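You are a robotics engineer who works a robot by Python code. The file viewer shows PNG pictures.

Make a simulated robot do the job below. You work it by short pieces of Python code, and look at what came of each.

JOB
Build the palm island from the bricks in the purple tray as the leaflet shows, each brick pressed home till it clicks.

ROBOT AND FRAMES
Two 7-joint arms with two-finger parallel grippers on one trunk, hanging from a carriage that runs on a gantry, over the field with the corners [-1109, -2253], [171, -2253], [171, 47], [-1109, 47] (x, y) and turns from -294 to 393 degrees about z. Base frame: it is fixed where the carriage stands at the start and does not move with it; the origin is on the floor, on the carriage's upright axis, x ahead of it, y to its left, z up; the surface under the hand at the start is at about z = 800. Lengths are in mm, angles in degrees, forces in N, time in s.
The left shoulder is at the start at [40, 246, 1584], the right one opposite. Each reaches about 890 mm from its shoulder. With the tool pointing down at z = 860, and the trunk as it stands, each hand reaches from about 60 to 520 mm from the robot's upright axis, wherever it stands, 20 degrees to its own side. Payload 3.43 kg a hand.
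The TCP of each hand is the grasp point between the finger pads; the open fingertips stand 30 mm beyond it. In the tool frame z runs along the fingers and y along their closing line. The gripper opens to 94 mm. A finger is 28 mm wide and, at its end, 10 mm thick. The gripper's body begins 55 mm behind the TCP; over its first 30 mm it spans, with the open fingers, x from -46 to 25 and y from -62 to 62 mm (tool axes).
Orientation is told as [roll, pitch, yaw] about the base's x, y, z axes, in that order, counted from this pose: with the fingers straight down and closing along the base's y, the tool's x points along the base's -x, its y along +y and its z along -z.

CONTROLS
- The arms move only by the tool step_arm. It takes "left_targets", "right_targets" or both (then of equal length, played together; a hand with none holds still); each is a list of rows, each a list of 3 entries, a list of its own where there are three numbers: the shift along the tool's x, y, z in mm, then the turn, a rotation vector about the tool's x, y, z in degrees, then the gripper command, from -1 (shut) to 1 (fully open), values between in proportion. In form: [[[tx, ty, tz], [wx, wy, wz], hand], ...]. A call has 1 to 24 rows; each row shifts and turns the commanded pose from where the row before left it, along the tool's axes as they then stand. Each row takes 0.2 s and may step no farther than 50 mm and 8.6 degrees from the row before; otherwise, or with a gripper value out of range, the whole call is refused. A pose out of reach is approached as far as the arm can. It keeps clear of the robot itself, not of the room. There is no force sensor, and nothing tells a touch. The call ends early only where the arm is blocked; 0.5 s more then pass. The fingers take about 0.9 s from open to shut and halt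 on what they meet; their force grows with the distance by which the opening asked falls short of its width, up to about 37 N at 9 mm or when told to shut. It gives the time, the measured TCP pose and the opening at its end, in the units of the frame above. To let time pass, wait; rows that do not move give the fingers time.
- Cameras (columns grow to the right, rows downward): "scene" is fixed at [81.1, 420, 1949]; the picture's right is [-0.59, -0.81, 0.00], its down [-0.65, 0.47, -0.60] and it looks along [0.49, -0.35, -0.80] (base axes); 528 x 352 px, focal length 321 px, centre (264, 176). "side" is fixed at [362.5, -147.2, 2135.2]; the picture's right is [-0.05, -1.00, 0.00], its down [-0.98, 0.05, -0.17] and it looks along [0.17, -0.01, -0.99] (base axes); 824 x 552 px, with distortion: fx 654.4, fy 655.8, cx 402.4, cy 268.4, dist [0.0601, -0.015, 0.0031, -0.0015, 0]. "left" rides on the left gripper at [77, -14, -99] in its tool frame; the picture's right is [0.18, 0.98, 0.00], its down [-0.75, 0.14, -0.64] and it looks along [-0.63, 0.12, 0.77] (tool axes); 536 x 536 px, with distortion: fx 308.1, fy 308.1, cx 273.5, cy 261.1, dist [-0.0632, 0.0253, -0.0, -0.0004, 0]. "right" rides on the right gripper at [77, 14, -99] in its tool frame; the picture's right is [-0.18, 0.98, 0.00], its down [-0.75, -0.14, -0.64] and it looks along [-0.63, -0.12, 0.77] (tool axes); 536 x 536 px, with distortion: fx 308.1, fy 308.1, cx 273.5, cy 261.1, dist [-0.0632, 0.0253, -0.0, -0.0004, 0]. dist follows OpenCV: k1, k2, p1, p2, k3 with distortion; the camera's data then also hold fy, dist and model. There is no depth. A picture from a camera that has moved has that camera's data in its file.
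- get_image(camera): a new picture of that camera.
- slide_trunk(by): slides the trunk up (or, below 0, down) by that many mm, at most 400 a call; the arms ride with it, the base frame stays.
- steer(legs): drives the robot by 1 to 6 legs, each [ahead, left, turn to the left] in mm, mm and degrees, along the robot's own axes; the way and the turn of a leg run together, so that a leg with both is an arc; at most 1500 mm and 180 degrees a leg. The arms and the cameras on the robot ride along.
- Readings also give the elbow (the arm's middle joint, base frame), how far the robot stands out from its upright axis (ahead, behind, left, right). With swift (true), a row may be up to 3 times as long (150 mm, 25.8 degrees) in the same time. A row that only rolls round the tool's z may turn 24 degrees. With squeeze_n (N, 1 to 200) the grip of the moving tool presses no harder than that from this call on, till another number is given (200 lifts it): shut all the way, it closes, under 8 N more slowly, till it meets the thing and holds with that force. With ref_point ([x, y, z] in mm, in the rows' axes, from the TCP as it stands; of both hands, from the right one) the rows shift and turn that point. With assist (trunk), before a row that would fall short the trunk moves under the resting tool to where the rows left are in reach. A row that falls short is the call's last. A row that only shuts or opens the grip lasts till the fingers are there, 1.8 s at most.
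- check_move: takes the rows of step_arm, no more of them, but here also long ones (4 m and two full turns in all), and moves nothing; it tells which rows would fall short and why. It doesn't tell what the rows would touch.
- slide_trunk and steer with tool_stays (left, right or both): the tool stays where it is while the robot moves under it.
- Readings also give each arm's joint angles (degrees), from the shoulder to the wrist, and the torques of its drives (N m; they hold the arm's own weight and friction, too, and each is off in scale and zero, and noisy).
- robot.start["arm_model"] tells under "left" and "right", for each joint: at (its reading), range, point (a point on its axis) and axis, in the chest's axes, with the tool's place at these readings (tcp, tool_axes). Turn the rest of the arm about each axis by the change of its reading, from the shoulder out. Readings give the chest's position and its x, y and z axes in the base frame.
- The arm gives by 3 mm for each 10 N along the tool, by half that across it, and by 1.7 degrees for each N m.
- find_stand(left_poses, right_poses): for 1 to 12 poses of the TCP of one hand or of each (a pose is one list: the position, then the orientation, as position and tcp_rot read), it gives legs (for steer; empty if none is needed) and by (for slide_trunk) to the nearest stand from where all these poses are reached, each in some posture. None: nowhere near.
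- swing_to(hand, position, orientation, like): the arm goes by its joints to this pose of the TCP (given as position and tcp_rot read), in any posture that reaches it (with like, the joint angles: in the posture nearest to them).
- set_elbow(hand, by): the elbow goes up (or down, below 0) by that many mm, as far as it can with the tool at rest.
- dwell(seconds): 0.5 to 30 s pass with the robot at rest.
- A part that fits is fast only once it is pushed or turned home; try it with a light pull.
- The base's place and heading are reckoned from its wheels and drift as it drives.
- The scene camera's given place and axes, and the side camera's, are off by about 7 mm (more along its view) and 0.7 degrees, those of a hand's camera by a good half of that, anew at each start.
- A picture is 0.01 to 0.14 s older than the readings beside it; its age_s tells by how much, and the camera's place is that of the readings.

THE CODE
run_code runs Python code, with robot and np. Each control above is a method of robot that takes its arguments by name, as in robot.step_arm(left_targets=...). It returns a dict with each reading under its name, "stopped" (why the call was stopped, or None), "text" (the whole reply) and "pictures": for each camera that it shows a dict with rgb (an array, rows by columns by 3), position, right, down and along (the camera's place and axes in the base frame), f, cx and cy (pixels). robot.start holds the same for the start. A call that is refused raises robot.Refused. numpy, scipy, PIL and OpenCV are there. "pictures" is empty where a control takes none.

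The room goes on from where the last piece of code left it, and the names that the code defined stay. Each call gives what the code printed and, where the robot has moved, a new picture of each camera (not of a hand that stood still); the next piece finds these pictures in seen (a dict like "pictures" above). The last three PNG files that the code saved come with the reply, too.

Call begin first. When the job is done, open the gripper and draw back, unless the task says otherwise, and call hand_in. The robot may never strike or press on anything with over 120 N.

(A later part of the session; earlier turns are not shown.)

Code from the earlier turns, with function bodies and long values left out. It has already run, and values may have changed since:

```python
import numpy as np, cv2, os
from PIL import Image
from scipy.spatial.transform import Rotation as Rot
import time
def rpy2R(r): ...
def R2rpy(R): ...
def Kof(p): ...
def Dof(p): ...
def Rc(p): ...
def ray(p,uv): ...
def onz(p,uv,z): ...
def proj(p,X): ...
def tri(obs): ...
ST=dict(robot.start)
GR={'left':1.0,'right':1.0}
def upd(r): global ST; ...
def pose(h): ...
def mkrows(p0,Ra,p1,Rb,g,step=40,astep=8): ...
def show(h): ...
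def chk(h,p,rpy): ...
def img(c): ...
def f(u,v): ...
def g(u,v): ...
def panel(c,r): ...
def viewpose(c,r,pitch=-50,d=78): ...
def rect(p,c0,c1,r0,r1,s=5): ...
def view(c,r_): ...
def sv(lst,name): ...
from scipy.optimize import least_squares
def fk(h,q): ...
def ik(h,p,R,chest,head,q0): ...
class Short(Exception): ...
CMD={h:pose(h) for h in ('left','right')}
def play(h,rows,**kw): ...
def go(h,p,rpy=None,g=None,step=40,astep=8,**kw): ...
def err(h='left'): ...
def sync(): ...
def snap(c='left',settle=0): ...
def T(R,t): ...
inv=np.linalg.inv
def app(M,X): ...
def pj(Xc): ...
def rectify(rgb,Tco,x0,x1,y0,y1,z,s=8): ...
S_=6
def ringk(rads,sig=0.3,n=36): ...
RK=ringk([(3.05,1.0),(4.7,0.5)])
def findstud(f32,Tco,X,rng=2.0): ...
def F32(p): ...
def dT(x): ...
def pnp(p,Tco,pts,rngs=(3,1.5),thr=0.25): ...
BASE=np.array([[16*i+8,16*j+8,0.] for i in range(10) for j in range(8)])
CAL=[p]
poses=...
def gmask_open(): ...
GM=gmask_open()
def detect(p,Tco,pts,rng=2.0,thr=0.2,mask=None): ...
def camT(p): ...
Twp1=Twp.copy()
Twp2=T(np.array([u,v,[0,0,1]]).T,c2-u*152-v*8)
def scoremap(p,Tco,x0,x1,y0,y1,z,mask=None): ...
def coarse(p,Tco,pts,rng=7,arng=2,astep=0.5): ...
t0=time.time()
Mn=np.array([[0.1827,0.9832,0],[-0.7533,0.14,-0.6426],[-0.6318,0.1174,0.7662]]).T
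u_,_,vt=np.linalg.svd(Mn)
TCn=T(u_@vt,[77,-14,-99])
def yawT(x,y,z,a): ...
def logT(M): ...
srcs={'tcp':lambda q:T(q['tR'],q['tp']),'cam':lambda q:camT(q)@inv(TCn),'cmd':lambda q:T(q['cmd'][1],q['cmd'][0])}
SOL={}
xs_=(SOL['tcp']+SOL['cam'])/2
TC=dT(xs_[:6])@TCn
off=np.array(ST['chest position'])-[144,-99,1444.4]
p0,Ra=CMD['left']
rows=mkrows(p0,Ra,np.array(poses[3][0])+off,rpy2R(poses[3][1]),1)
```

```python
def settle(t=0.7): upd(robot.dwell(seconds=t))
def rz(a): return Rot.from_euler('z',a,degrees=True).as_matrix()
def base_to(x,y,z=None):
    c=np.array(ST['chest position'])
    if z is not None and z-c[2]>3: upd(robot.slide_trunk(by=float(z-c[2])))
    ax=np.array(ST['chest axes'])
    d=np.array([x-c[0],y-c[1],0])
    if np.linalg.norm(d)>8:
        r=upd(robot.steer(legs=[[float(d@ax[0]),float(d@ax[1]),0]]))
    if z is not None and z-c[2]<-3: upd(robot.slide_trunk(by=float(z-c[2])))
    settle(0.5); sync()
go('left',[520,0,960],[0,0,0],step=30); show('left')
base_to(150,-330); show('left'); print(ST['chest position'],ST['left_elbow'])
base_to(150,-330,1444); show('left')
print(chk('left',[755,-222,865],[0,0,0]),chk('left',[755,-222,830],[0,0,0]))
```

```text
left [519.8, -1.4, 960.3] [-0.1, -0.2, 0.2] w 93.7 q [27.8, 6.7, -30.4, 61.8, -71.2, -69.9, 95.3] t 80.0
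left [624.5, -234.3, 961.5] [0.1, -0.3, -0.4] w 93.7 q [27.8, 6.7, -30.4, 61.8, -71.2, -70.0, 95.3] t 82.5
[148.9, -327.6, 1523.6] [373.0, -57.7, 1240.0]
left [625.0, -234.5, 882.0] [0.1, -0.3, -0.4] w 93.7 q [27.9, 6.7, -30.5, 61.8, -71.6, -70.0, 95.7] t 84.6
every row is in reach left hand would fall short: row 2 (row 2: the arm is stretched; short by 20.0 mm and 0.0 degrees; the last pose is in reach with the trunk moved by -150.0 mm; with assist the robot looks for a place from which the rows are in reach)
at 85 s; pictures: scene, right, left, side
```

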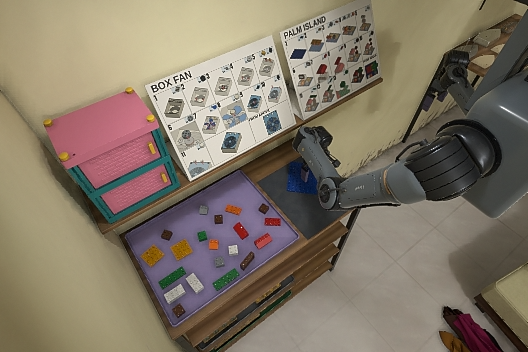

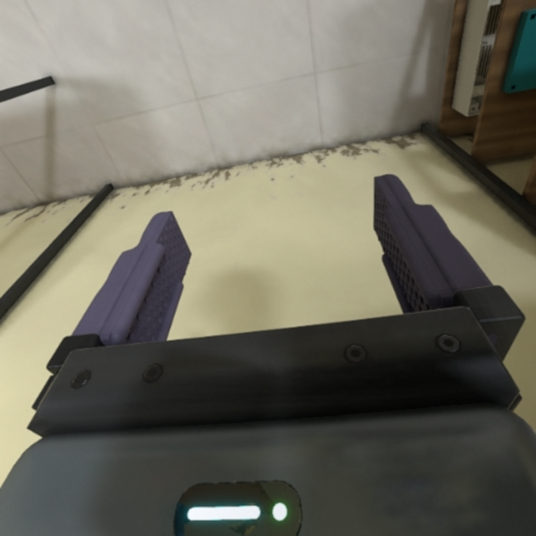

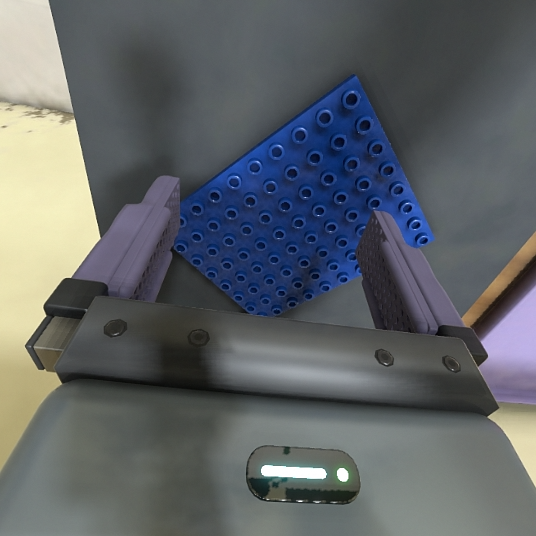

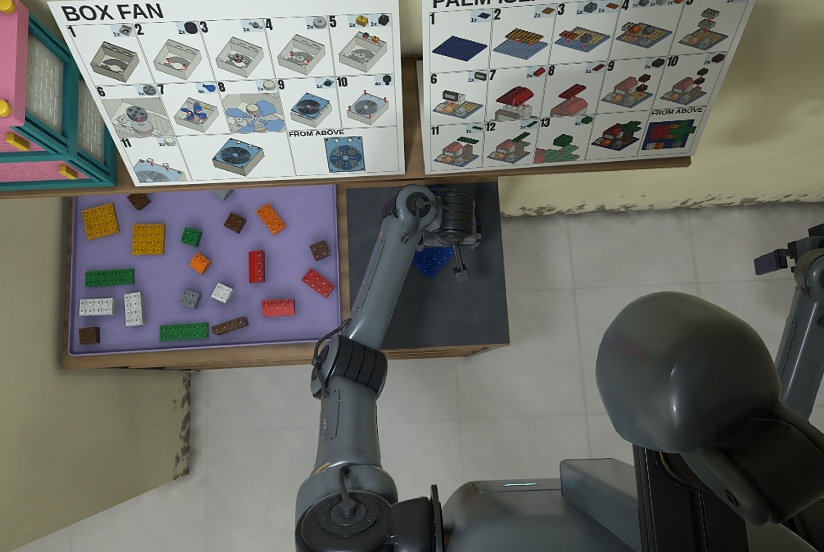

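```python
def armpts(h='left',q=None):
    q=ST[h+'_joint angles'] if q is None else q
    A=np.array(ST['chest axes']).T
    return fk(h,q)[2]@A.T+ST['chest position']
print(armpts())
go('left',[590,-230,870],[0,0,0],step=20)
r=upd(robot.set_elbow(hand='left',by=-40)); show('left'); print(ST['left_elbow']); print(armpts())
r=upd(robot.slide_trunk(by=-110,tool_stays='left')); settle(); sync(); show('left'); print(ST['left_elbow'],ST['chest position'],ST['right_position']); print(armpts())
```

```text
[[ 190.45 -155.54 1445.4 ]
 [ 191.07  -82.54 1445.4 ]
 [ 238.41  -71.09 1356.25]
 [ 373.36  -60.34 1159.03]
 [ 632.68 -161.98 1099.72]
 [ 624.91 -235.03 1072.91]
 [ 625.07 -234.99 1017.91]]
left [590.6, -230.8, 869.2] [-0.1, -0.1, 0.2] w 93.7 q [11.5, 1.3, -16.6, 75.2, -48.1, -83.7, 64.5] t 86.7
[286.9, -82.0, 1120.0]
[[ 190.54 -155.43 1446.02]
 [ 191.14  -82.43 1446.03]
 [ 211.46  -80.3  1346.52]
 [ 288.08  -84.5  1119.95]
 [ 557.72 -160.29 1068.53]
 [ 591.28 -230.43 1060.24]
 [ 591.32 -230.63 1005.24]]
left [590.7, -228.9, 869.3] [-0.1, -0.1, 0.2] w 93.7 q [7.8, -9.1, -3.5, 87.8, -53.7, -100.4, 58.5] t 89.2
[268.5, -136.8, 1045.1] [148.3, -326.1, 1372.0] [527.4, -812.3, 957.5]
[[ 189.75 -153.24 1372.  ]
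 [ 190.37  -80.24 1372.  ]
 [ 203.88  -96.43 1272.63]
 [ 266.18 -136.39 1045.15]
 [ 549.76 -162.43 1044.75]
 [ 590.01 -227.92 1059.06]
 [ 590.02 -228.07 1004.06]]
at 89 s; pictures: scene, right, left, side
```

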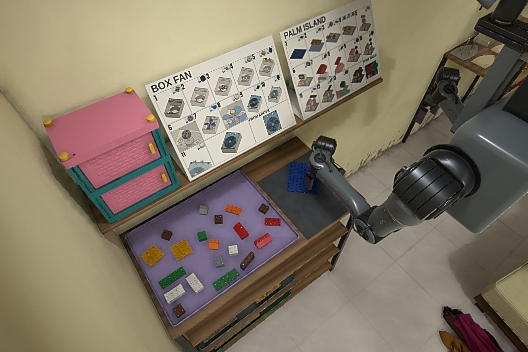

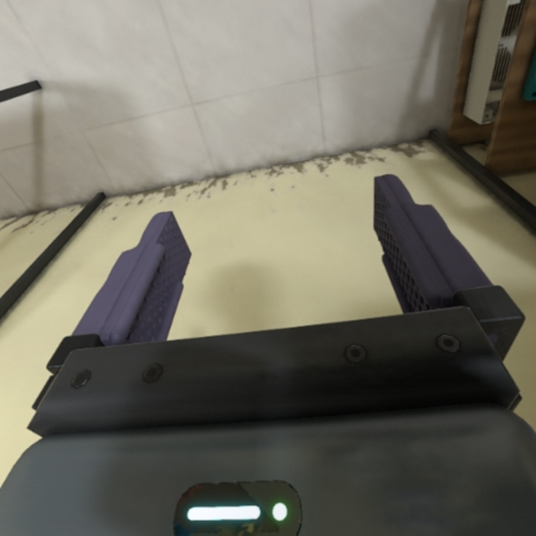

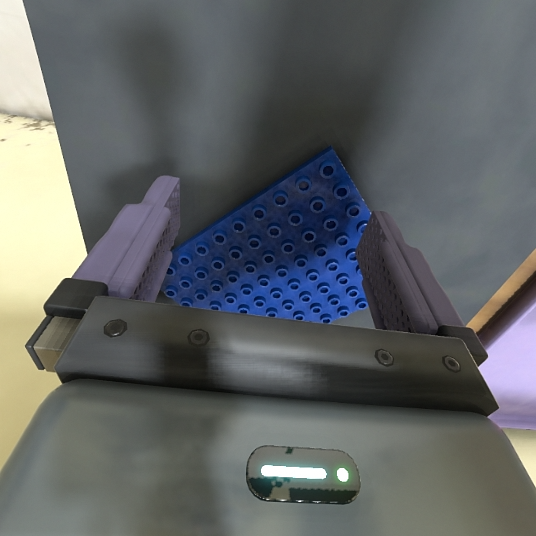

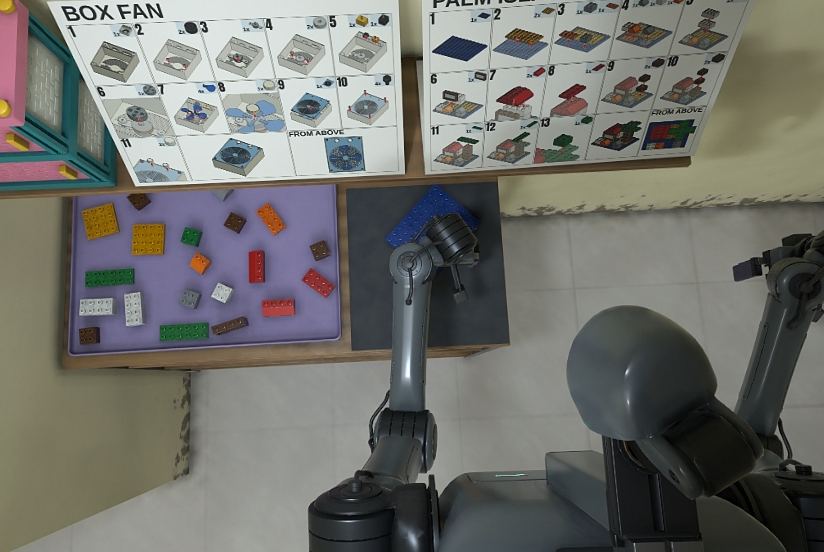

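```python
print(chk('right',[560,-640,990],[0,-70,80]))
print(chk('right',[520,-700,960],[0,-30,60]))
```

```text
right hand would fall short: row 3, 4, 5, 6 (row 3: joint 6 at its end (1 is at the shoulder); short by 31.0 mm and 19.0 degrees; another posture of the arm reaches the last pose; with assist the robot looks for a place from which the rows are in reach)
right hand would fall short: row 4 (row 4: the arm would meet the robot's body; short by 24.0 mm and 14.0 degrees; another posture of the arm reaches the last pose; with assist the robot looks for a place from which the rows are in reach)
at 89 s; pictures: scene, side
```

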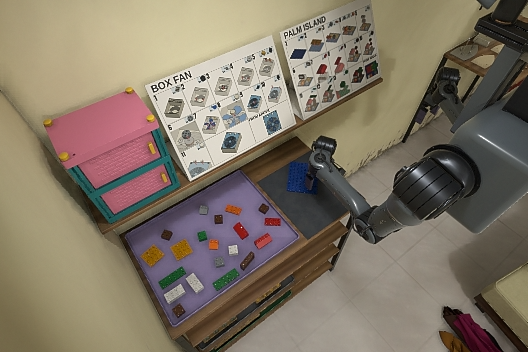

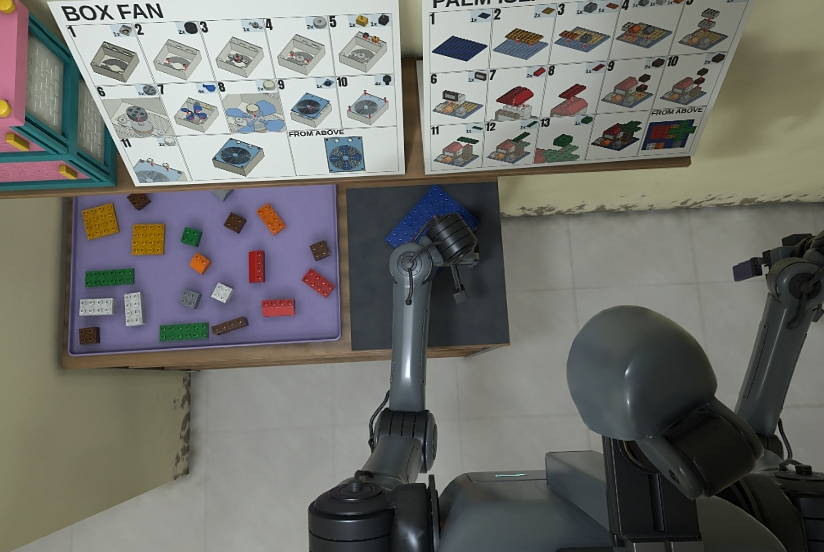

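```python
for a,b in [([560,-560,960],[70,0,0]),([560,-560,960],[75,0,-20]),([600,-560,960],[70,-20,0]),([600,-600,960],[0,-70,40])]:
    print(a,b,chk('right',a,b)[:200])
```

```text
[560, -560, 960] [70, 0, 0] right hand would fall short: row 1, 2, 3, 4 (row 1: the arm would meet the robot's body; short by 58.0 mm and 16.0 degrees; another posture of the arm reaches the last pose; with assist the robot look
[560, -560, 960] [75, 0, -20] right hand would fall short: row 1, 2, 3, 4 (row 1: the arm would meet the robot's body; short by 57.0 mm and 17.0 degrees; another posture of the arm reaches the last pose; with assist the robot look
[600, -560, 960] [70, -20, 0] right hand would fall short: row 1, 2, 3, 4 (row 1: the arm would meet the robot's body; short by 48.0 mm and 13.0 degrees; another posture of the arm reaches the last pose; with assist the robot look
[600, -600, 960] [0, -70, 40] right hand would fall short: row 2, 3, 4 (row 2: the arm would meet the robot's body; short by 32.0 mm and 12.0 degrees; another posture of the arm reaches the last pose; with assist the robot looks f
at 89 s; pictures: scene, side
```

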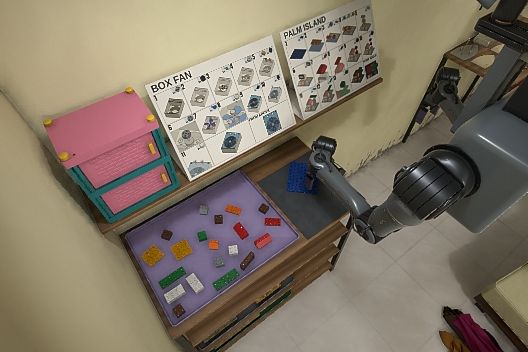

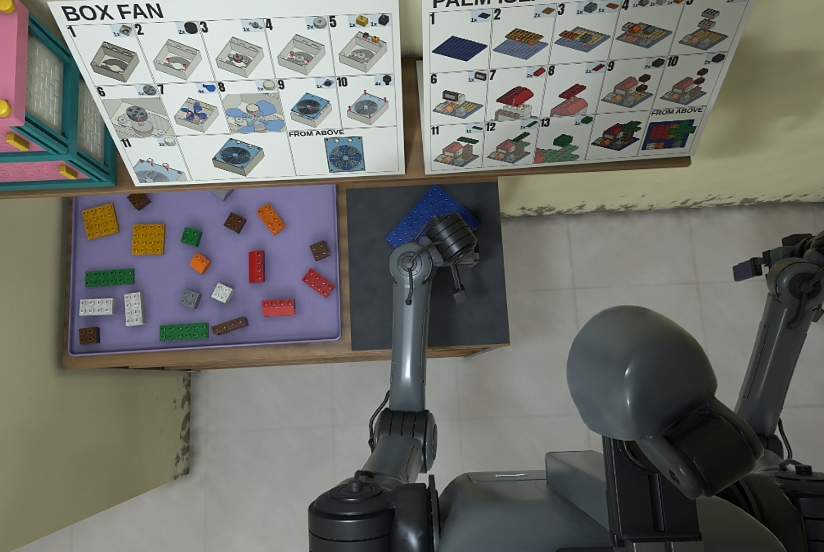

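```python
def ok(h,a,b):
    t=chk(h,a,b)
    if 'every row' not in t: print(a,b,t[:260])
    return 'every row' in t
if ok('right',[620,-760,930],[0,-50,0]): go('right',[620,-760,930],[0,-50,0],step=30); show('right')
for a,b in [([600,-600,960],[0,-70,45]),([560,-560,960],[70,0,0]),([560,-560,960],[75,0,-20]),([600,-560,960],[70,-20,0])]:
    if ok('right',a,b):
        go('right',a,b,step=30); show('right'); break
pr=snap('right',0.6)
Image.fromarray(pr['rgb'][::-1,::-1]).resize((1072,1072),Image.LANCZOS).save('a.png')
```

```text
[620, -760, 930] [0, -50, 0] right hand would fall short: row 2, 3 (row 2: the arm would meet the robot's body; short by 16.0 mm and 8.0 degrees; another posture of the arm reaches the last pose; with assist the robot looks for a place from which the rows are in reach)
[600, -600, 960] [0, -70, 45] right hand would fall short: row 2, 4, 5 (row 2: the arm would meet the robot's body; short by 7.0 mm and 3.0 degrees; another posture of the arm reaches the last pose; with assist the robot looks for a place from which the rows are in reach)
[560, -560, 960] [70, 0, 0] right hand would fall short: row 1, 2, 3, 4 (row 1: the arm would meet the robot's body; short by 58.0 mm and 16.0 degrees; another posture of the arm reaches the last pose; with assist the robot looks for a place from which the rows are in reach)
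[560, -560, 960] [75, 0, -20] right hand would fall short: row 1, 2, 3, 4 (row 1: the arm would meet the robot's body; short by 57.0 mm and 17.0 degrees; another posture of the arm reaches the last pose; with assist the robot looks for a place from which the rows are in reach)
[600, -560, 960] [70, -20, 0] right hand would fall short: row 1, 2, 3, 4 (row 1: the arm would meet the robot's body; short by 48.0 mm and 13.0 degrees; another posture of the arm reaches the last pose; with assist the robot looks for a place from which the rows are in reach)
at 90 s; pictures: scene, side, a.png
```

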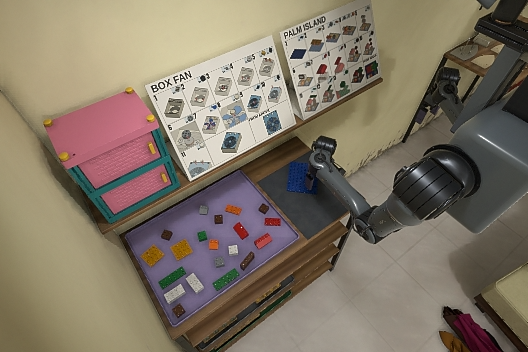

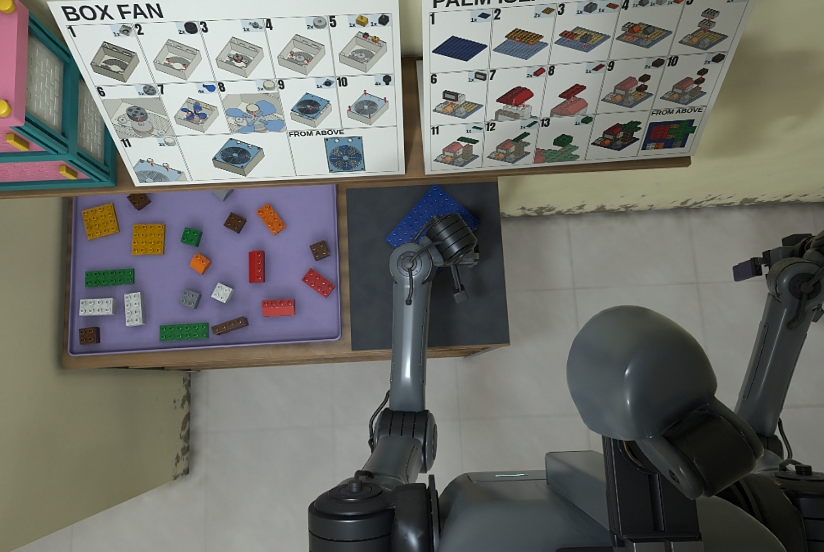

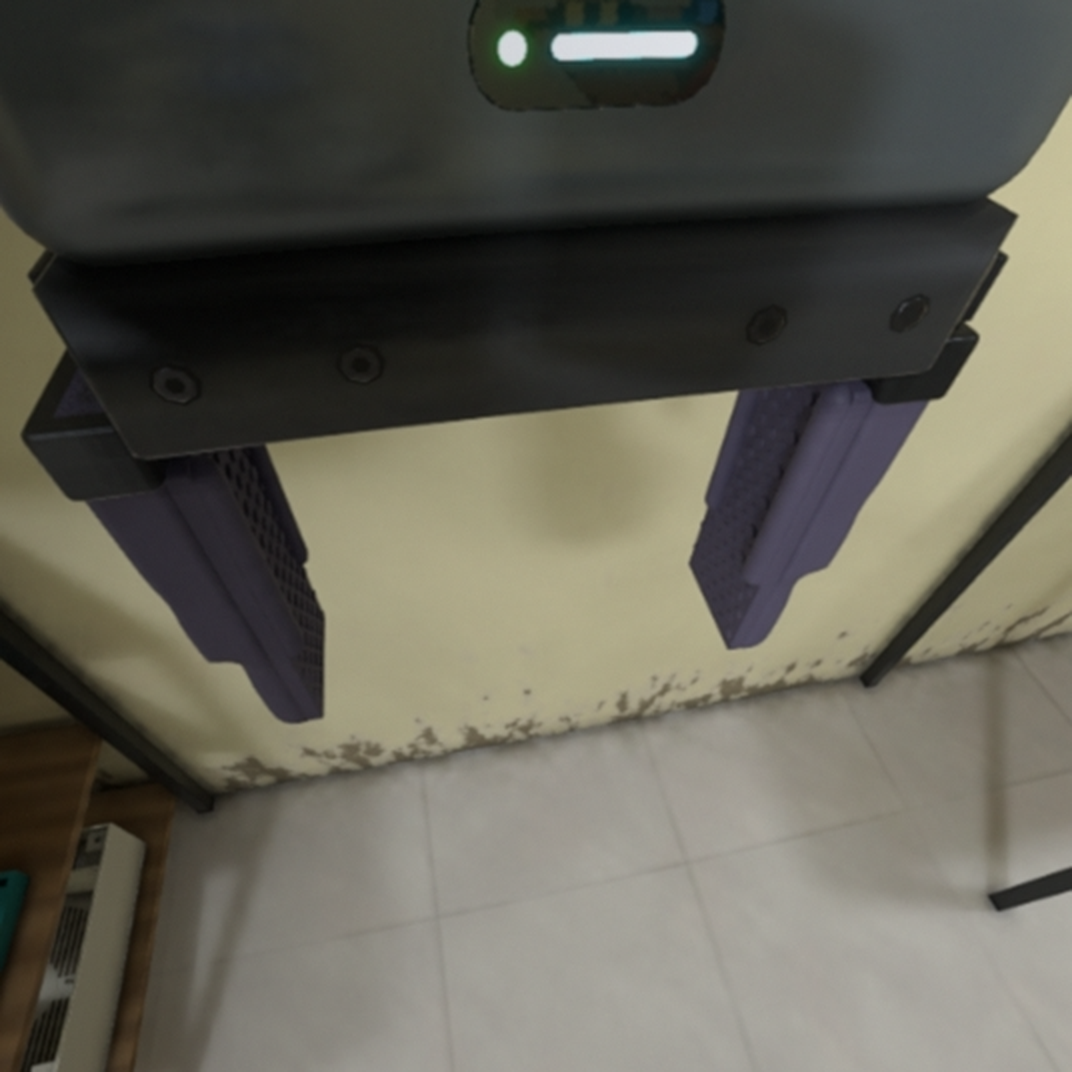

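```python
def chkp(h,wps):
    p0,Ra=CMD[h];rows=[]
    for a,b in wps:
        Rb=b if np.ndim(b)==2 else rpy2R(b)
        rows+=mkrows(p0,Ra,a,Rb,GR[h],step=60,astep=15);p0,Ra=np.array(a,float),Rb
    return robot.check_move(**{h+'_targets':rows[:24]})['text']+(' (cut)' if len(rows)>24 else '')
show('right');print(ST['right_elbow'])
for w in ([([600,-812,880],[0,0,0]),([640,-760,900],[0,-40,20]),([600,-600,960],[0,-70,45])],
          [([600,-812,880],[0,0,0]),([600,-700,900],[40,0,0]),([560,-560,960],[70,0,0])],
          [([600,-812,880],[0,0,0]),([600,-700,900],[40,-10,0]),([600,-560,960],[70,-20,0])]):
    print(chkp('right',w)[:250])
```

```text
right [527.4, -812.3, 957.4] [0.0, -0.1, -0.3] w 93.8 q [0.9, 14.3, 20.2, 104.7, 33.6, -114.2, -52.3] t 89.8
[221.8, -670.0, 1048.3]
right hand would fall short: row 7, 8 (row 7: the arm would meet the robot's body; short by 59.0 mm and 12.0 degrees; another posture of the arm reaches the last pose; with assist the robot looks for a place from which the rows are in reach)
right hand would fall short: row 5, 6, 7, 8 (row 5: joint 6 at its end (1 is at the shoulder); short by 24.0 mm and 9.0 degrees; another posture of the arm reaches the last pose; with assist the robot looks for a place from which the rows are in reac
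right hand would fall short: row 5, 6, 7, 8 (row 5: joint 6 at its end (1 is at the shoulder); short by 5.0 mm and 2.0 degrees; another posture of the arm reaches the last pose; with assist the robot looks for a place from which the rows are in reach
at 90 s; pictures: scene, side
```

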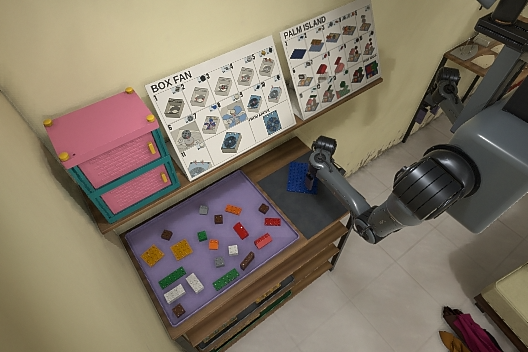

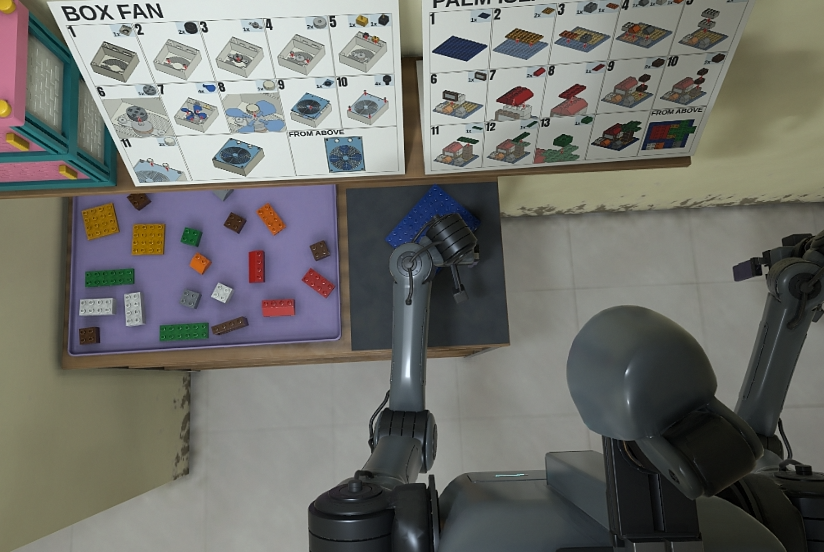

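```python
ch=np.array(ST['chest position'])
for a,b in [([600,-600,960],[0,-70,45]),([560,-560,960],[70,0,0]),([620,-560,930],[65,0,-15]),([620,-560,930],[0,-70,55])]:
    q,e,pts=ik('right',a,rpy2R(b),ch,0,np.array([10,25,0,85,-30,-50,0.])); print(a,b,q.round(),round(e,1),pts[3].round())
def qpath(h,q1,n=10):
    q0=np.array(ST[h+'_joint angles']);A=np.array(ST['chest axes']).T;out=[]
    for s in np.linspace(0,1,n+1)[1:]:
        a,R,_=fk(h,q0+(q1-q0)*s);out.append((A@a+ST['chest position'],A@R))
    return out
w=qpath('right',q,8);print([a.round() for a,_ in w]);print(chkp('right',w))
```

```text
[600, -600, 960] [0, -70, 45] [-15.  27.  13. 102. -54.   3.  19.] 0.0 [ 141. -733. 1076.]
[560, -560, 960] [70, 0, 0] [ 15.  44. -20.  79. -81.  27.  90.] 0.0 [ 281. -800. 1136.]
[620, -560, 930] [65, 0, -15] [ 12.  31.  -2.  73. -81.   5.  91.] 0.0 [ 280. -743. 1093.]
[620, -560, 930] [0, -70, 55] [ -4.  25.   6.  89. -62.   4.  10.] 0.0 [ 197. -721. 1066.]
[array([ 558., -843.,  950.]), array([ 601., -855.,  948.]), array([ 646., -842.,  946.]), array([ 683., -805.,  941.]), array([ 702., -749.,  933.]), array([ 698., -682.,  926.]), array([ 668., -617.,  923.]), array([ 618., -564.,  930.])]
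every row is in reach
at 90 s; pictures: scene, side
```

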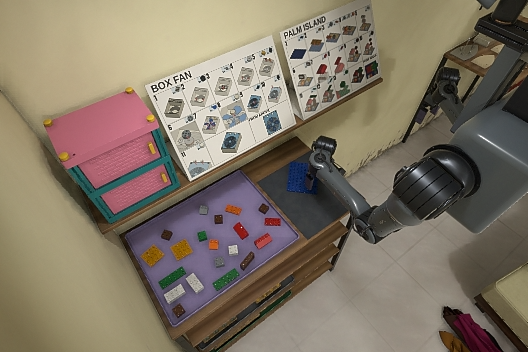

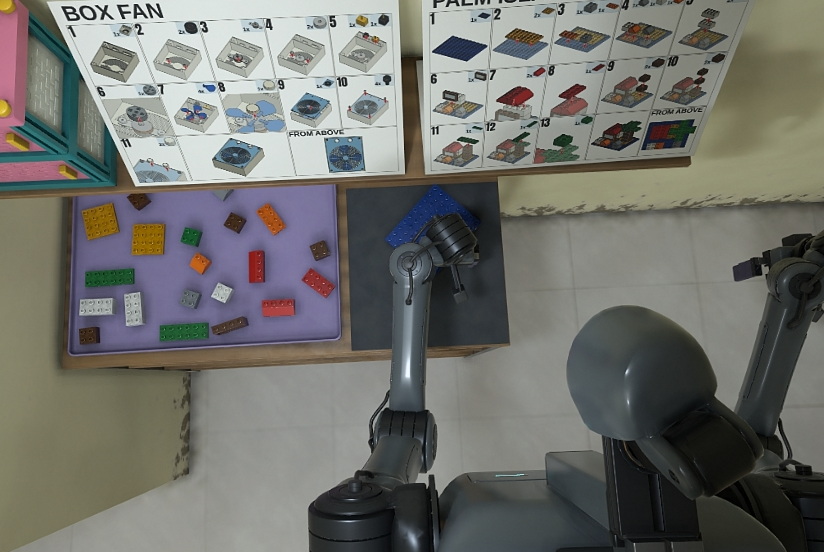

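```python
def path(h,wps,step=35,astep=8,**kw):
    p0,Ra=CMD[h];rows=[]
    for a,b in wps:
        Rb=b if np.ndim(b)==2 else rpy2R(b)
        rows+=mkrows(p0,Ra,a,Rb,GR[h],step,astep);p0,Ra=np.array(a,float),Rb
    return play(h,rows,**kw)
path('right',w); show('right')
pr=snap('right',0.6)
Image.fromarray(pr['rgb'][::-1,::-1]).resize((1072,1072),Image.LANCZOS).save('a.png')
```

```text
right [618.1, -562.4, 929.5] [0.4, -70.0, 53.8] w 93.8 q [2.0, 6.6, 28.8, 84.2, -83.8, -15.0, -0.3] t 94.1
at 95 s; pictures: scene, right, side, a.png
```

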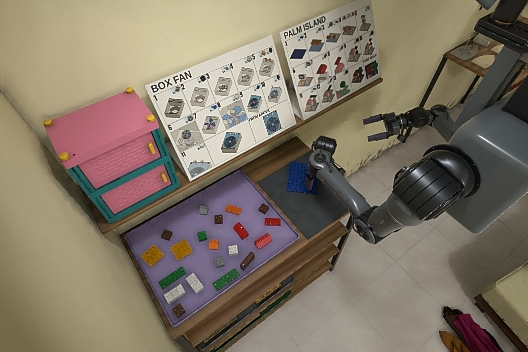

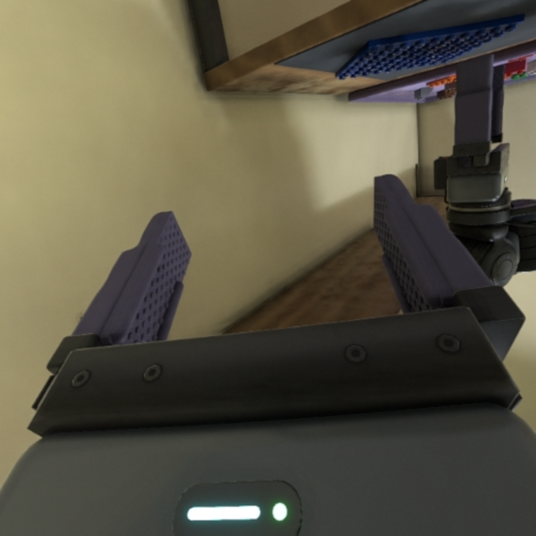

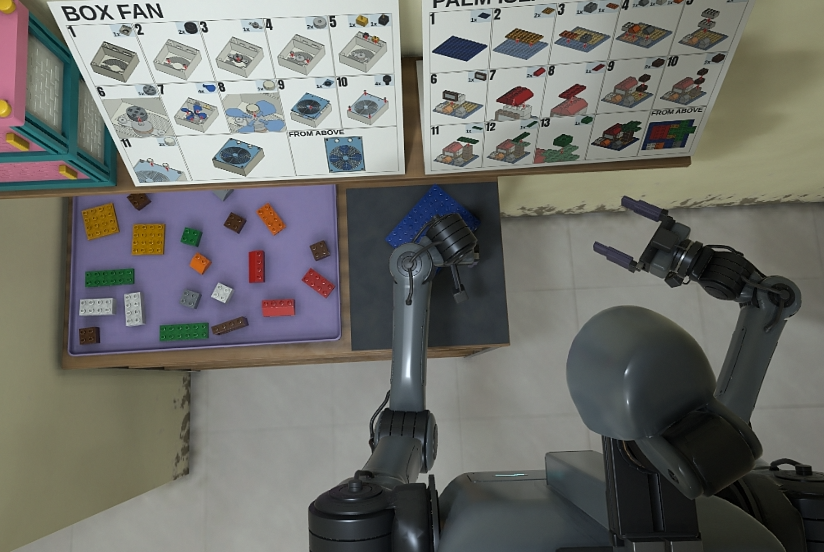

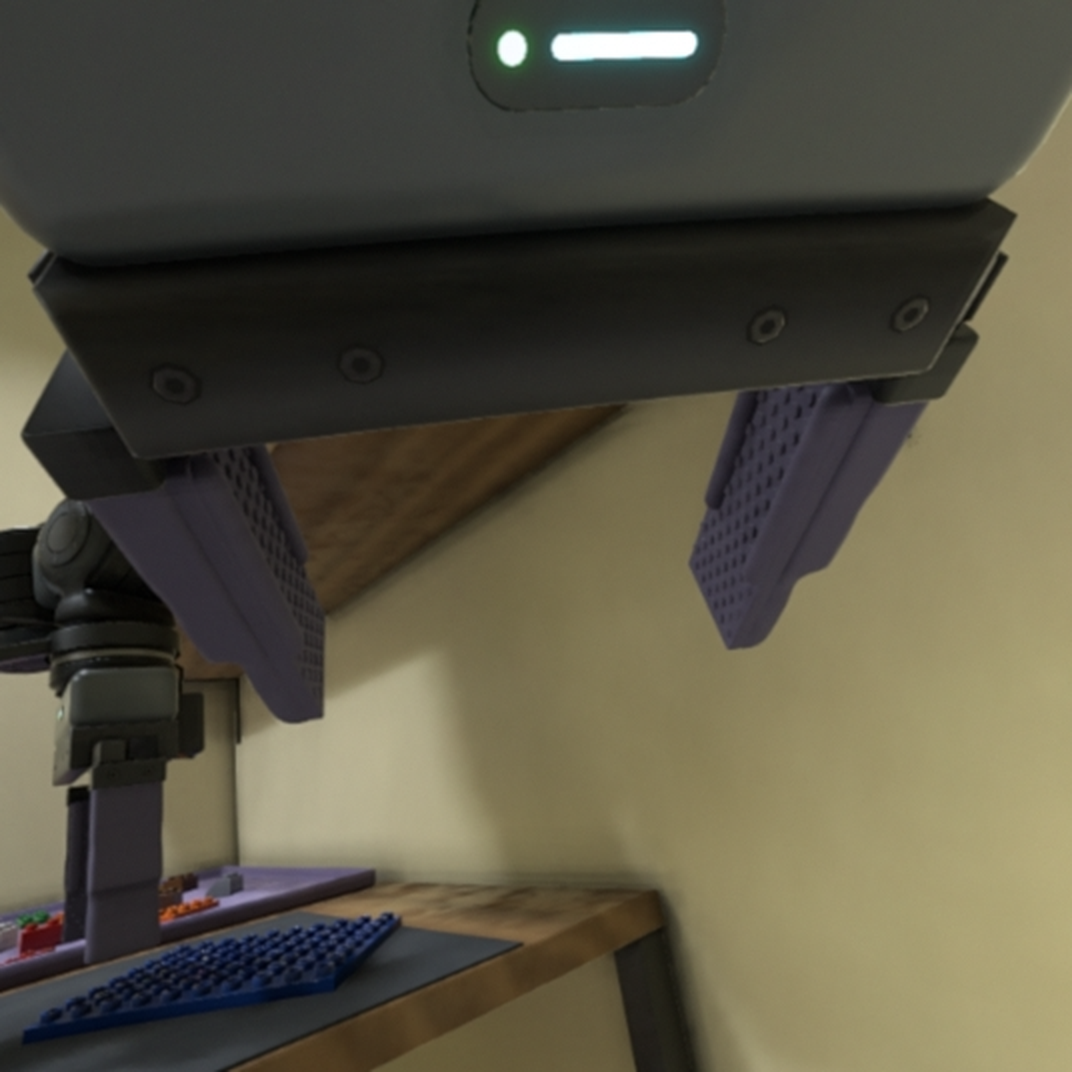

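```python
def onplane(p,uv,ax,val):
    d=ray(p,uv)[0];o=np.array(p['position']);return o+d*(val-o[ax])/d[ax]
print('shelf underside',onplane(pr,f(275,447),0,670))
print('wrist top',onplane(pr,f(75,500),1,-255), 'j5 top',onplane(pr,f(20,528),1,-180), 'tip',onplane(pr,f(125,957),1,-283))
print('wall', onz(pr,f(658,891),800))
def locate(W,pts=BASE,rng=6,p=None,verbose=True):
    p=snap() if p is None else p
    Tw=T(p['tR'],p['tp'])@TC
    Tc,b=coarse(p,inv(Tw)@W,pts,rng=rng,arng=1.5,astep=0.75)
    Tc,X,uv,e,d=pnp(p,Tc,pts,rngs=(1.5,),thr=0.3)
    p['Tcp']=Tc;p['X']=X;p['uv']=uv
    W2=Tw@Tc
    if verbose: print('n',len(d),len(X),'e',np.median(e).round(2),'centre',app(W2,[80,64,0]),'rot',Rot.from_matrix(W2[:3,:3]).as_euler('xyz',degrees=True))
    return W2,p
W=yawT(764.1,-222.4,811.8,136.05)
if ok('left',[690,-222,862],[0,0,0]): go('left',[690,-222,862],[0,0,0],step=20); settle(); show('left'); print(armpts()[3:6])
W2,p=locate(W)
```

```text
shelf underside [ 670.   -281.14 1123.97]
wrist top [ 560.21 -255.   1079.43] j5 top [ 535.91 -180.   1090.28] tip [ 589.03 -283.    839.76]
wall [ 875.14 -354.34  800.  ]
left [689.5, -223.6, 861.0] [-0.1, 0.3, 0.0] w 93.7 q [26.1, -4.2, -7.9, 63.6, -46.0, -90.2, 55.4] t 96.8
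[[ 367.13 -112.06 1082.42]
 [ 646.33 -158.53 1051.15]
 [ 690.76 -222.89 1051.43]]
n 67 67 e 0.1 centre [ 661.91 -213.01  812.16] rot [  0.14  -0.07 136.05]
at 97 s; pictures: scene, left, side
```

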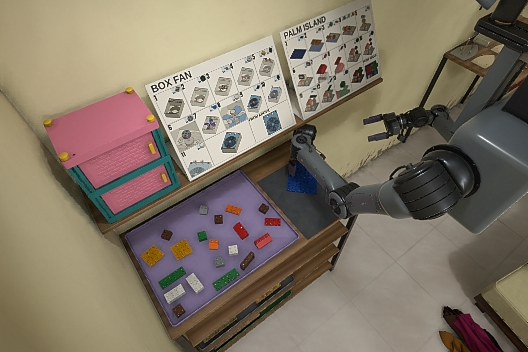

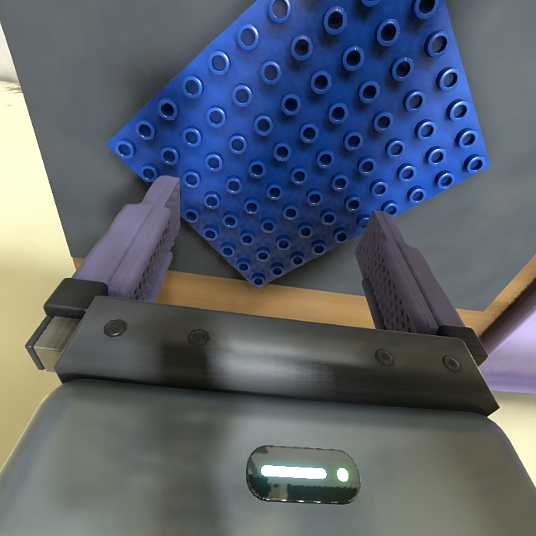

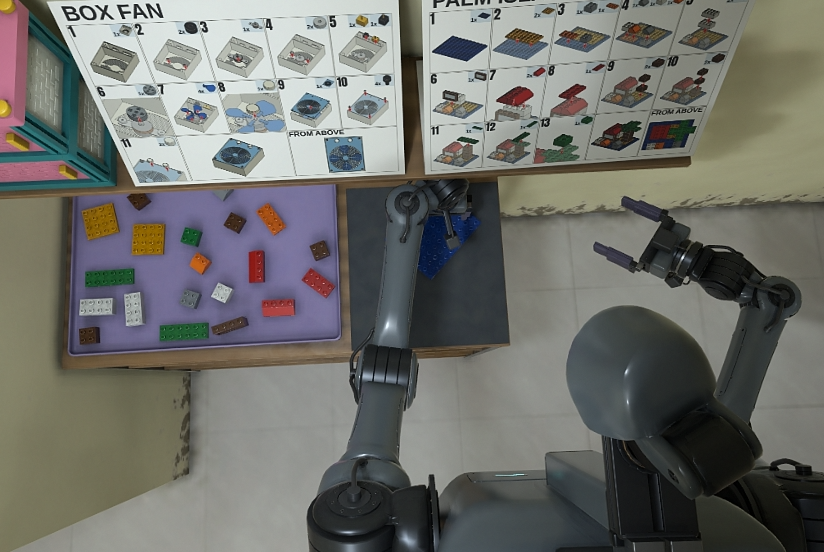

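```python
W=W2
A_=app(W,[0,0,0]);print(A_)
assert ok('left',[A_[0]-20,A_[1],830],[0,0,0])
go('left',[A_[0]-20,A_[1],858],step=15); go('left',[A_[0]-20,A_[1],840],step=8); settle(); print(armpts()[3:6])
W,p=locate(W); Tc=p['Tcp']
SUB=BASE
log=[]
for z in (837,835,833.5,832,831,830,829,828):
    go('left',[A_[0]-20,A_[1],z]); p=snap(settle=0.6)
    Tc=inv(T(p['tR'],p['tp'])@TC)@W
    Tc,X,uv,e,d=pnp(p,Tc,BASE,rngs=(2,),thr=0.3)
    Tpt=inv(Tc)@inv(TC); tip=app(Tpt,[0,0,30])
    print(z,err(),tip,len(X),ST['left_joint torques'][:4]); log.append((z,tip[2]))
    if len(log)>2 and abs(log[-1][1]-log[-2][1])<0.25 and abs(log[-3][1]-log[-2][1])<0.5: break
```

```text
[ 763.93 -222.46  811.9 ]
[[ 428.2  -109.34 1129.57]
 [ 695.02 -165.64 1047.53]
 [ 745.14 -223.12 1030.23]]
n 39 39 e 0.08 centre [ 663.19 -212.56  812.56] rot [  0.14  -0.12 136.06]
837 [ 0.37 -1.64 -1.8  -0.1   0.3   0.  ] [13.57 15.54 -5.98] 41 [21.24, -3.0, 1.69, 9.61]
835 [ 0.47 -2.34 -1.5  -0.1   0.3   0.  ] [13.75 15.1  -8.62] 41 [21.62, -3.48, 1.75, 9.37]
833.5 [-1.03 -1.54 -0.2  -0.1   0.3   0.  ] [13.74 15.13 -9.69] 37 [21.73, -3.15, 1.65, 9.68]
832 [-1.03 -1.64  1.1   0.    0.1   0.  ] [13.7  15.1  -9.86] 36 [20.46, -2.52, 1.6, 8.73]
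831 [-1.03 -1.64  2.1   0.    0.1   0.  ] [13.7  15.1  -9.86] 37 [19.89, -2.17, 1.4, 8.24]
at 105 s; pictures: scene, left, side
```

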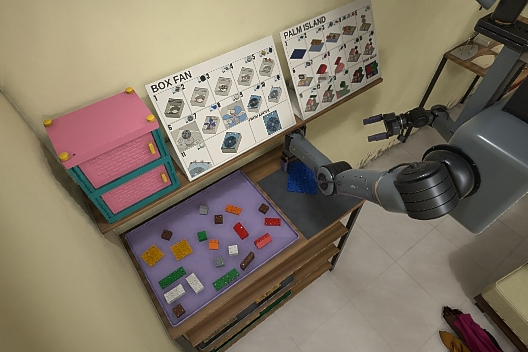

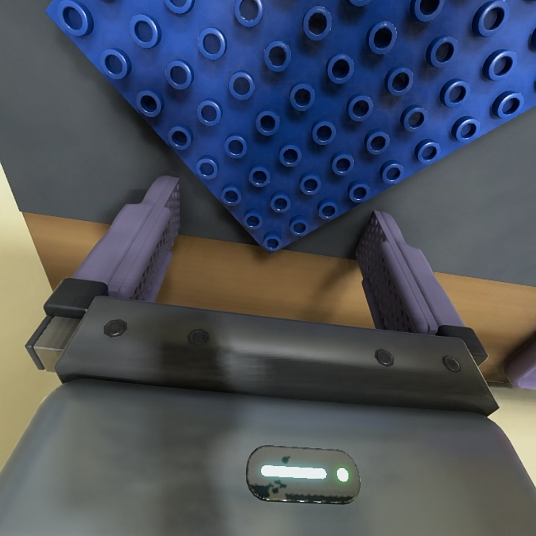

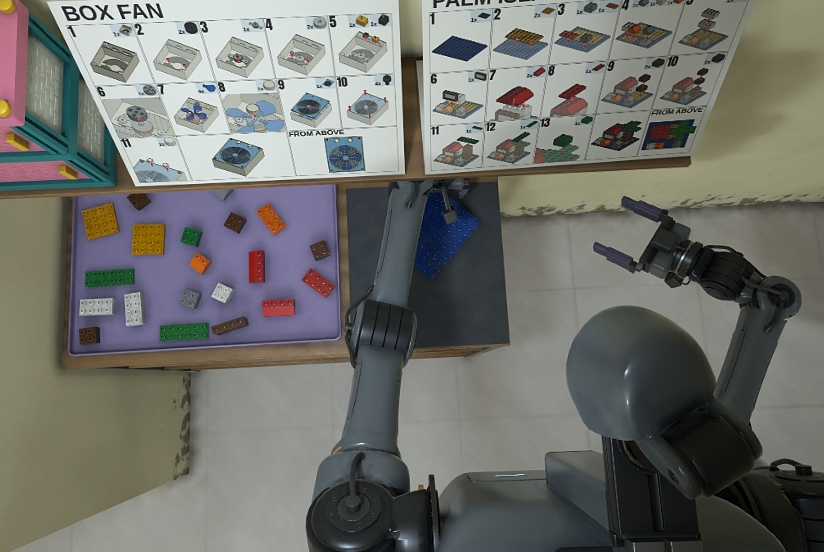

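```python
go('left',[A_[0]-20,A_[1],836.0]); settle(); print(err())
def edge_profile(p,Tco,a,b,dirv,ts):
    a=np.array(a,float);b=np.array(b,float);s=np.linspace(0,1,80)[:,None]
    out=[]
    for t in ts:
        uv=pj(app(Tco,a+(b-a)*s+np.array(dirv)*t)).astype(np.float32)
        out.append(cv2.remap(p['rgb'].astype(np.float32),uv[None,:,0],uv[None,:,1],cv2.INTER_CUBIC)[0].mean(0))
    return np.array(out)
ts=np.arange(-16,2,0.1)
for i,a,b in [(6,(60,128,0),(158,128,0)),(8,(120,128,0),(158,128,0)),(8,(160,126,0),(160,60,0)),(5,(100,128,0),(158,128,0)),(10,(160,126,0),(160,40,0))]:
    q=CAL[i];pf=edge_profile(q,q['Tcp'],a,b,(0,0,1),ts);g=np.linalg.norm(np.gradient(pf,axis=0),axis=1)
    pk=[k for k in range(1,len(g)-1) if g[k]>g[k-1] and g[k]>=g[k+1] and g[k]>0.6]
    print(i,inv(q['Tcp'])[:3,3],[(round(ts[k],1),round(float(g[k]),1)) for k in pk])
# far edges (top outline only)
for i,a,b in [(0,(2,0,0),(158,0,0)),(0,(2,128,0),(90,128,0)),(0,(0,2,0),(0,40,0)),(2,(2,0,0),(90,0,0)),(2,(0,10,0),(0,120,0)),(3,(0,2,0),(0,126,0))]:
    q=CAL[i];pf=edge_profile(q,q['Tcp'],a,b,(0,0,1),ts);g=np.linalg.norm(np.gradient(pf,axis=0),axis=1)
    pk=[k for k in range(1,len(g)-1) if g[k]>g[k-1] and g[k]>=g[k+1] and g[k]>0.6]
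    print(i,inv(q['Tcp'])[:3,3],[(round(ts[k],1),round(float(g[k]),1)) for k in pk])
Image.fromarray(CAL[8]['rgb'][90:260,110:330]).resize((1320,1020),Image.BICUBIC).save('a.png')
```

```text
[ 0.37 -0.84 -1.3  -0.1   0.2   0.  ]
6 [168.39 154.98 195.24] [(np.float64(-9.8), 0.6), (np.float64(-8.6), 0.8), (np.float64(-8.2), 0.8), (np.float64(-7.8), 0.9), (np.float64(-7.5), 0.9), (np.float64(-7.2), 0.9), (np.float64(-6.1), 0.7), (np.float64(-5.9), 0.7), (np.float64(-2.3), 2.0), (np.float64(-2.0), 2.0), (np.float64(-1.7), 2.0), (np.float64(-1.4), 1.9), (np.float64(-0.9), 1.8), (np.float64(-0.4), 1.6)]
8 [228.24 167.78 134.28] [(np.float64(-10.7), 0.7), (np.float64(-10.2), 0.9), (np.float64(-9.2), 1.1), (np.float64(-8.9), 1.0), (np.float64(-8.2), 0.9), (np.float64(-7.9), 0.8), (np.float64(-7.5), 0.8), (np.float64(-3.4), 2.1)]
8 [228.24 167.78 134.28] [(np.float64(-9.7), 1.7), (np.float64(-9.3), 1.7), (np.float64(-9.0), 1.7), (np.float64(-8.1), 1.2), (np.float64(-3.8), 2.4), (np.float64(-2.3), 0.9)]
5 [199.33 148.78 154.94] [(np.float64(-8.8), 0.7), (np.float64(-8.5), 0.8), (np.float64(-8.2), 0.8), (np.float64(-7.8), 0.8), (np.float64(-7.5), 0.8), (np.float64(-7.2), 0.8), (np.float64(-6.8), 0.7), (np.float64(-6.4), 0.7), (np.float64(-6.0), 0.6), (np.float64(-5.5), 0.6), (np.float64(-3.2), 1.6), (np.float64(-2.9), 1.7), (np.float64(-2.7), 1.8), (np.float64(-2.5), 1.8), (np.float64(-1.8), 1.9), (np.float64(-1.6), 1.8), (np.float64(-1.1), 1.6), (np.float64(-0.6), 1.4)]
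10 [210.7  149.92 174.82] [(np.float64(-10.9), 0.6), (np.float64(-8.9), 1.1), (np.float64(-8.6), 1.1), (np.float64(-8.4), 1.1), (np.float64(-8.0), 1.0), (np.float64(-6.8), 0.7), (np.float64(-6.4), 0.7), (np.float64(-6.1), 0.7), (np.float64(-5.6), 0.6), (np.float64(-3.3), 2.3), (np.float64(-3.0), 2.2), (np.float64(-0.4), 0.8), (np.float64(0.2), 0.7)]
0 [117.01 112.32 195.66] [(np.float64(-11.4), 0.8), (np.float64(-11.1), 0.9), (np.float64(-10.5), 0.8), (np.float64(-10.2), 0.8), (np.float64(-9.6), 0.8), (np.float64(-9.3), 0.7), (np.float64(-7.2), 0.8), (np.float64(-6.9), 0.8), (np.float64(-6.6), 0.8), (np.float64(-4.5), 2.1), (np.float64(-4.2), 2.0)]
0 [117.01 112.32 195.66] [(np.float64(-9.0), 0.7), (np.float64(-8.7), 0.7), (np.float64(-8.1), 0.7), (np.float64(-7.8), 0.6), (np.float64(-7.5), 0.7), (np.float64(-7.0), 0.7), (np.float64(-6.8), 0.7), (np.float64(-6.5), 0.7), (np.float64(-6.2), 0.7), (np.float64(-6.0), 0.7), (np.float64(-5.6), 0.7), (np.float64(-5.2), 0.7), (np.float64(-4.5), 0.6), (np.float64(-4.3), 0.6)]
0 [117.01 112.32 195.66] [(np.float64(-9.7), 0.9), (np.float64(-9.4), 0.9), (np.float64(-6.8), 1.1), (np.float64(-5.1), 2.0), (np.float64(-4.7), 2.1), (np.float64(-4.4), 2.1)]
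2 [130.04  81.49 164.64] [(np.float64(-14.0), 1.6), (np.float64(-13.7), 1.6), (np.float64(-13.3), 1.7), (np.float64(-4.7), 1.2)]
2 [130.04  81.49 164.64] [(np.float64(-15.2), 0.9), (np.float64(-14.9), 1.1), (np.float64(-14.7), 1.1), (np.float64(-14.4), 1.0), (np.float64(-7.6), 0.8), (np.float64(-6.8), 1.1), (np.float64(-4.3), 3.2), (np.float64(-2.8), 0.7)]
3 [118.33  42.67 195.11] [(np.float64(-9.4), 1.6), (np.float64(-7.1), 1.1), (np.float64(-6.8), 1.1), (np.float64(-6.3), 1.1), (np.float64(-4.6), 2.9), (np.float64(-4.4), 3.0)]
at 106 s; pictures: scene, left, side, a.png
```

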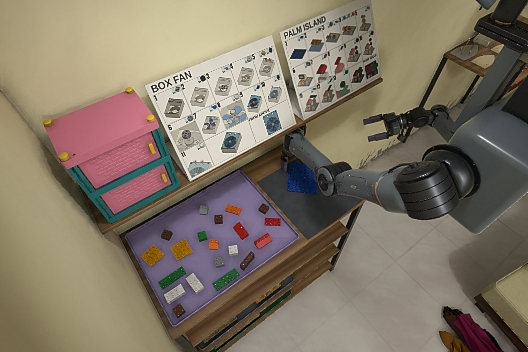

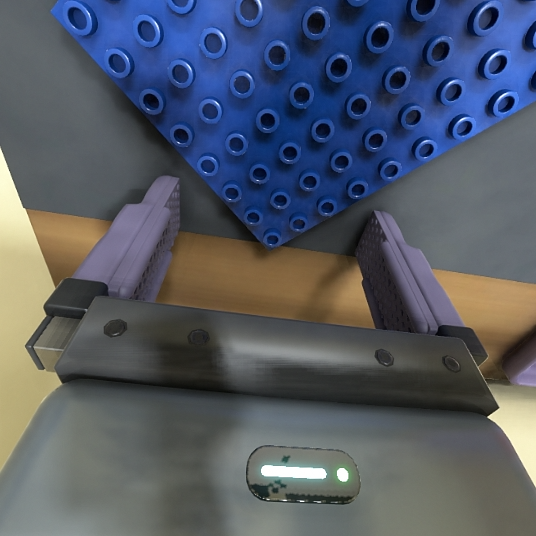

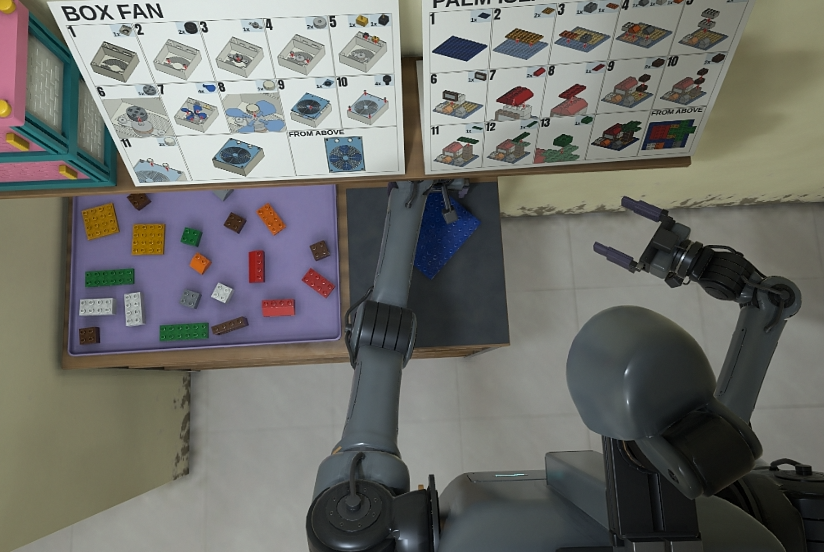

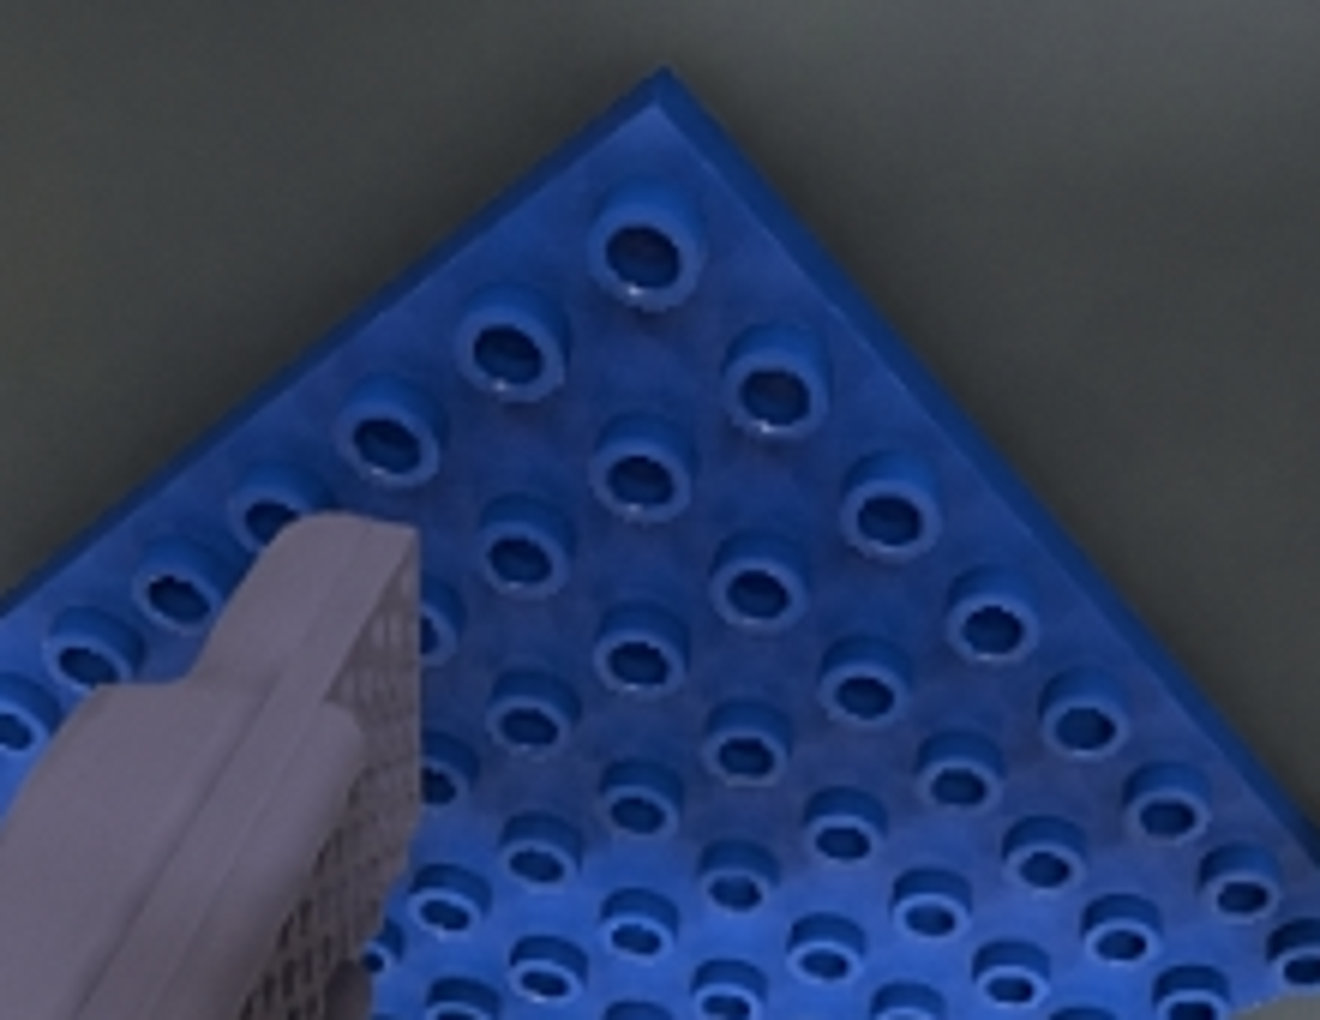

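```python
TC[2,3]-=0.4
x0,y0=A_[0]-20,A_[1]
go('left',[x0-14,y0,836.5],step=3)
go('left',[x0-40,y0+10,836.5],step=5); settle(); print(err(),ST['left_joint torques'])
```

```text
[-0.93 -1.04 -2.7  -0.1   0.1   0.  ] [19.16, -3.43, 1.53, 8.94, 0.1, -0.02, -0.11]
at 110 s; pictures: scene, left, side
```

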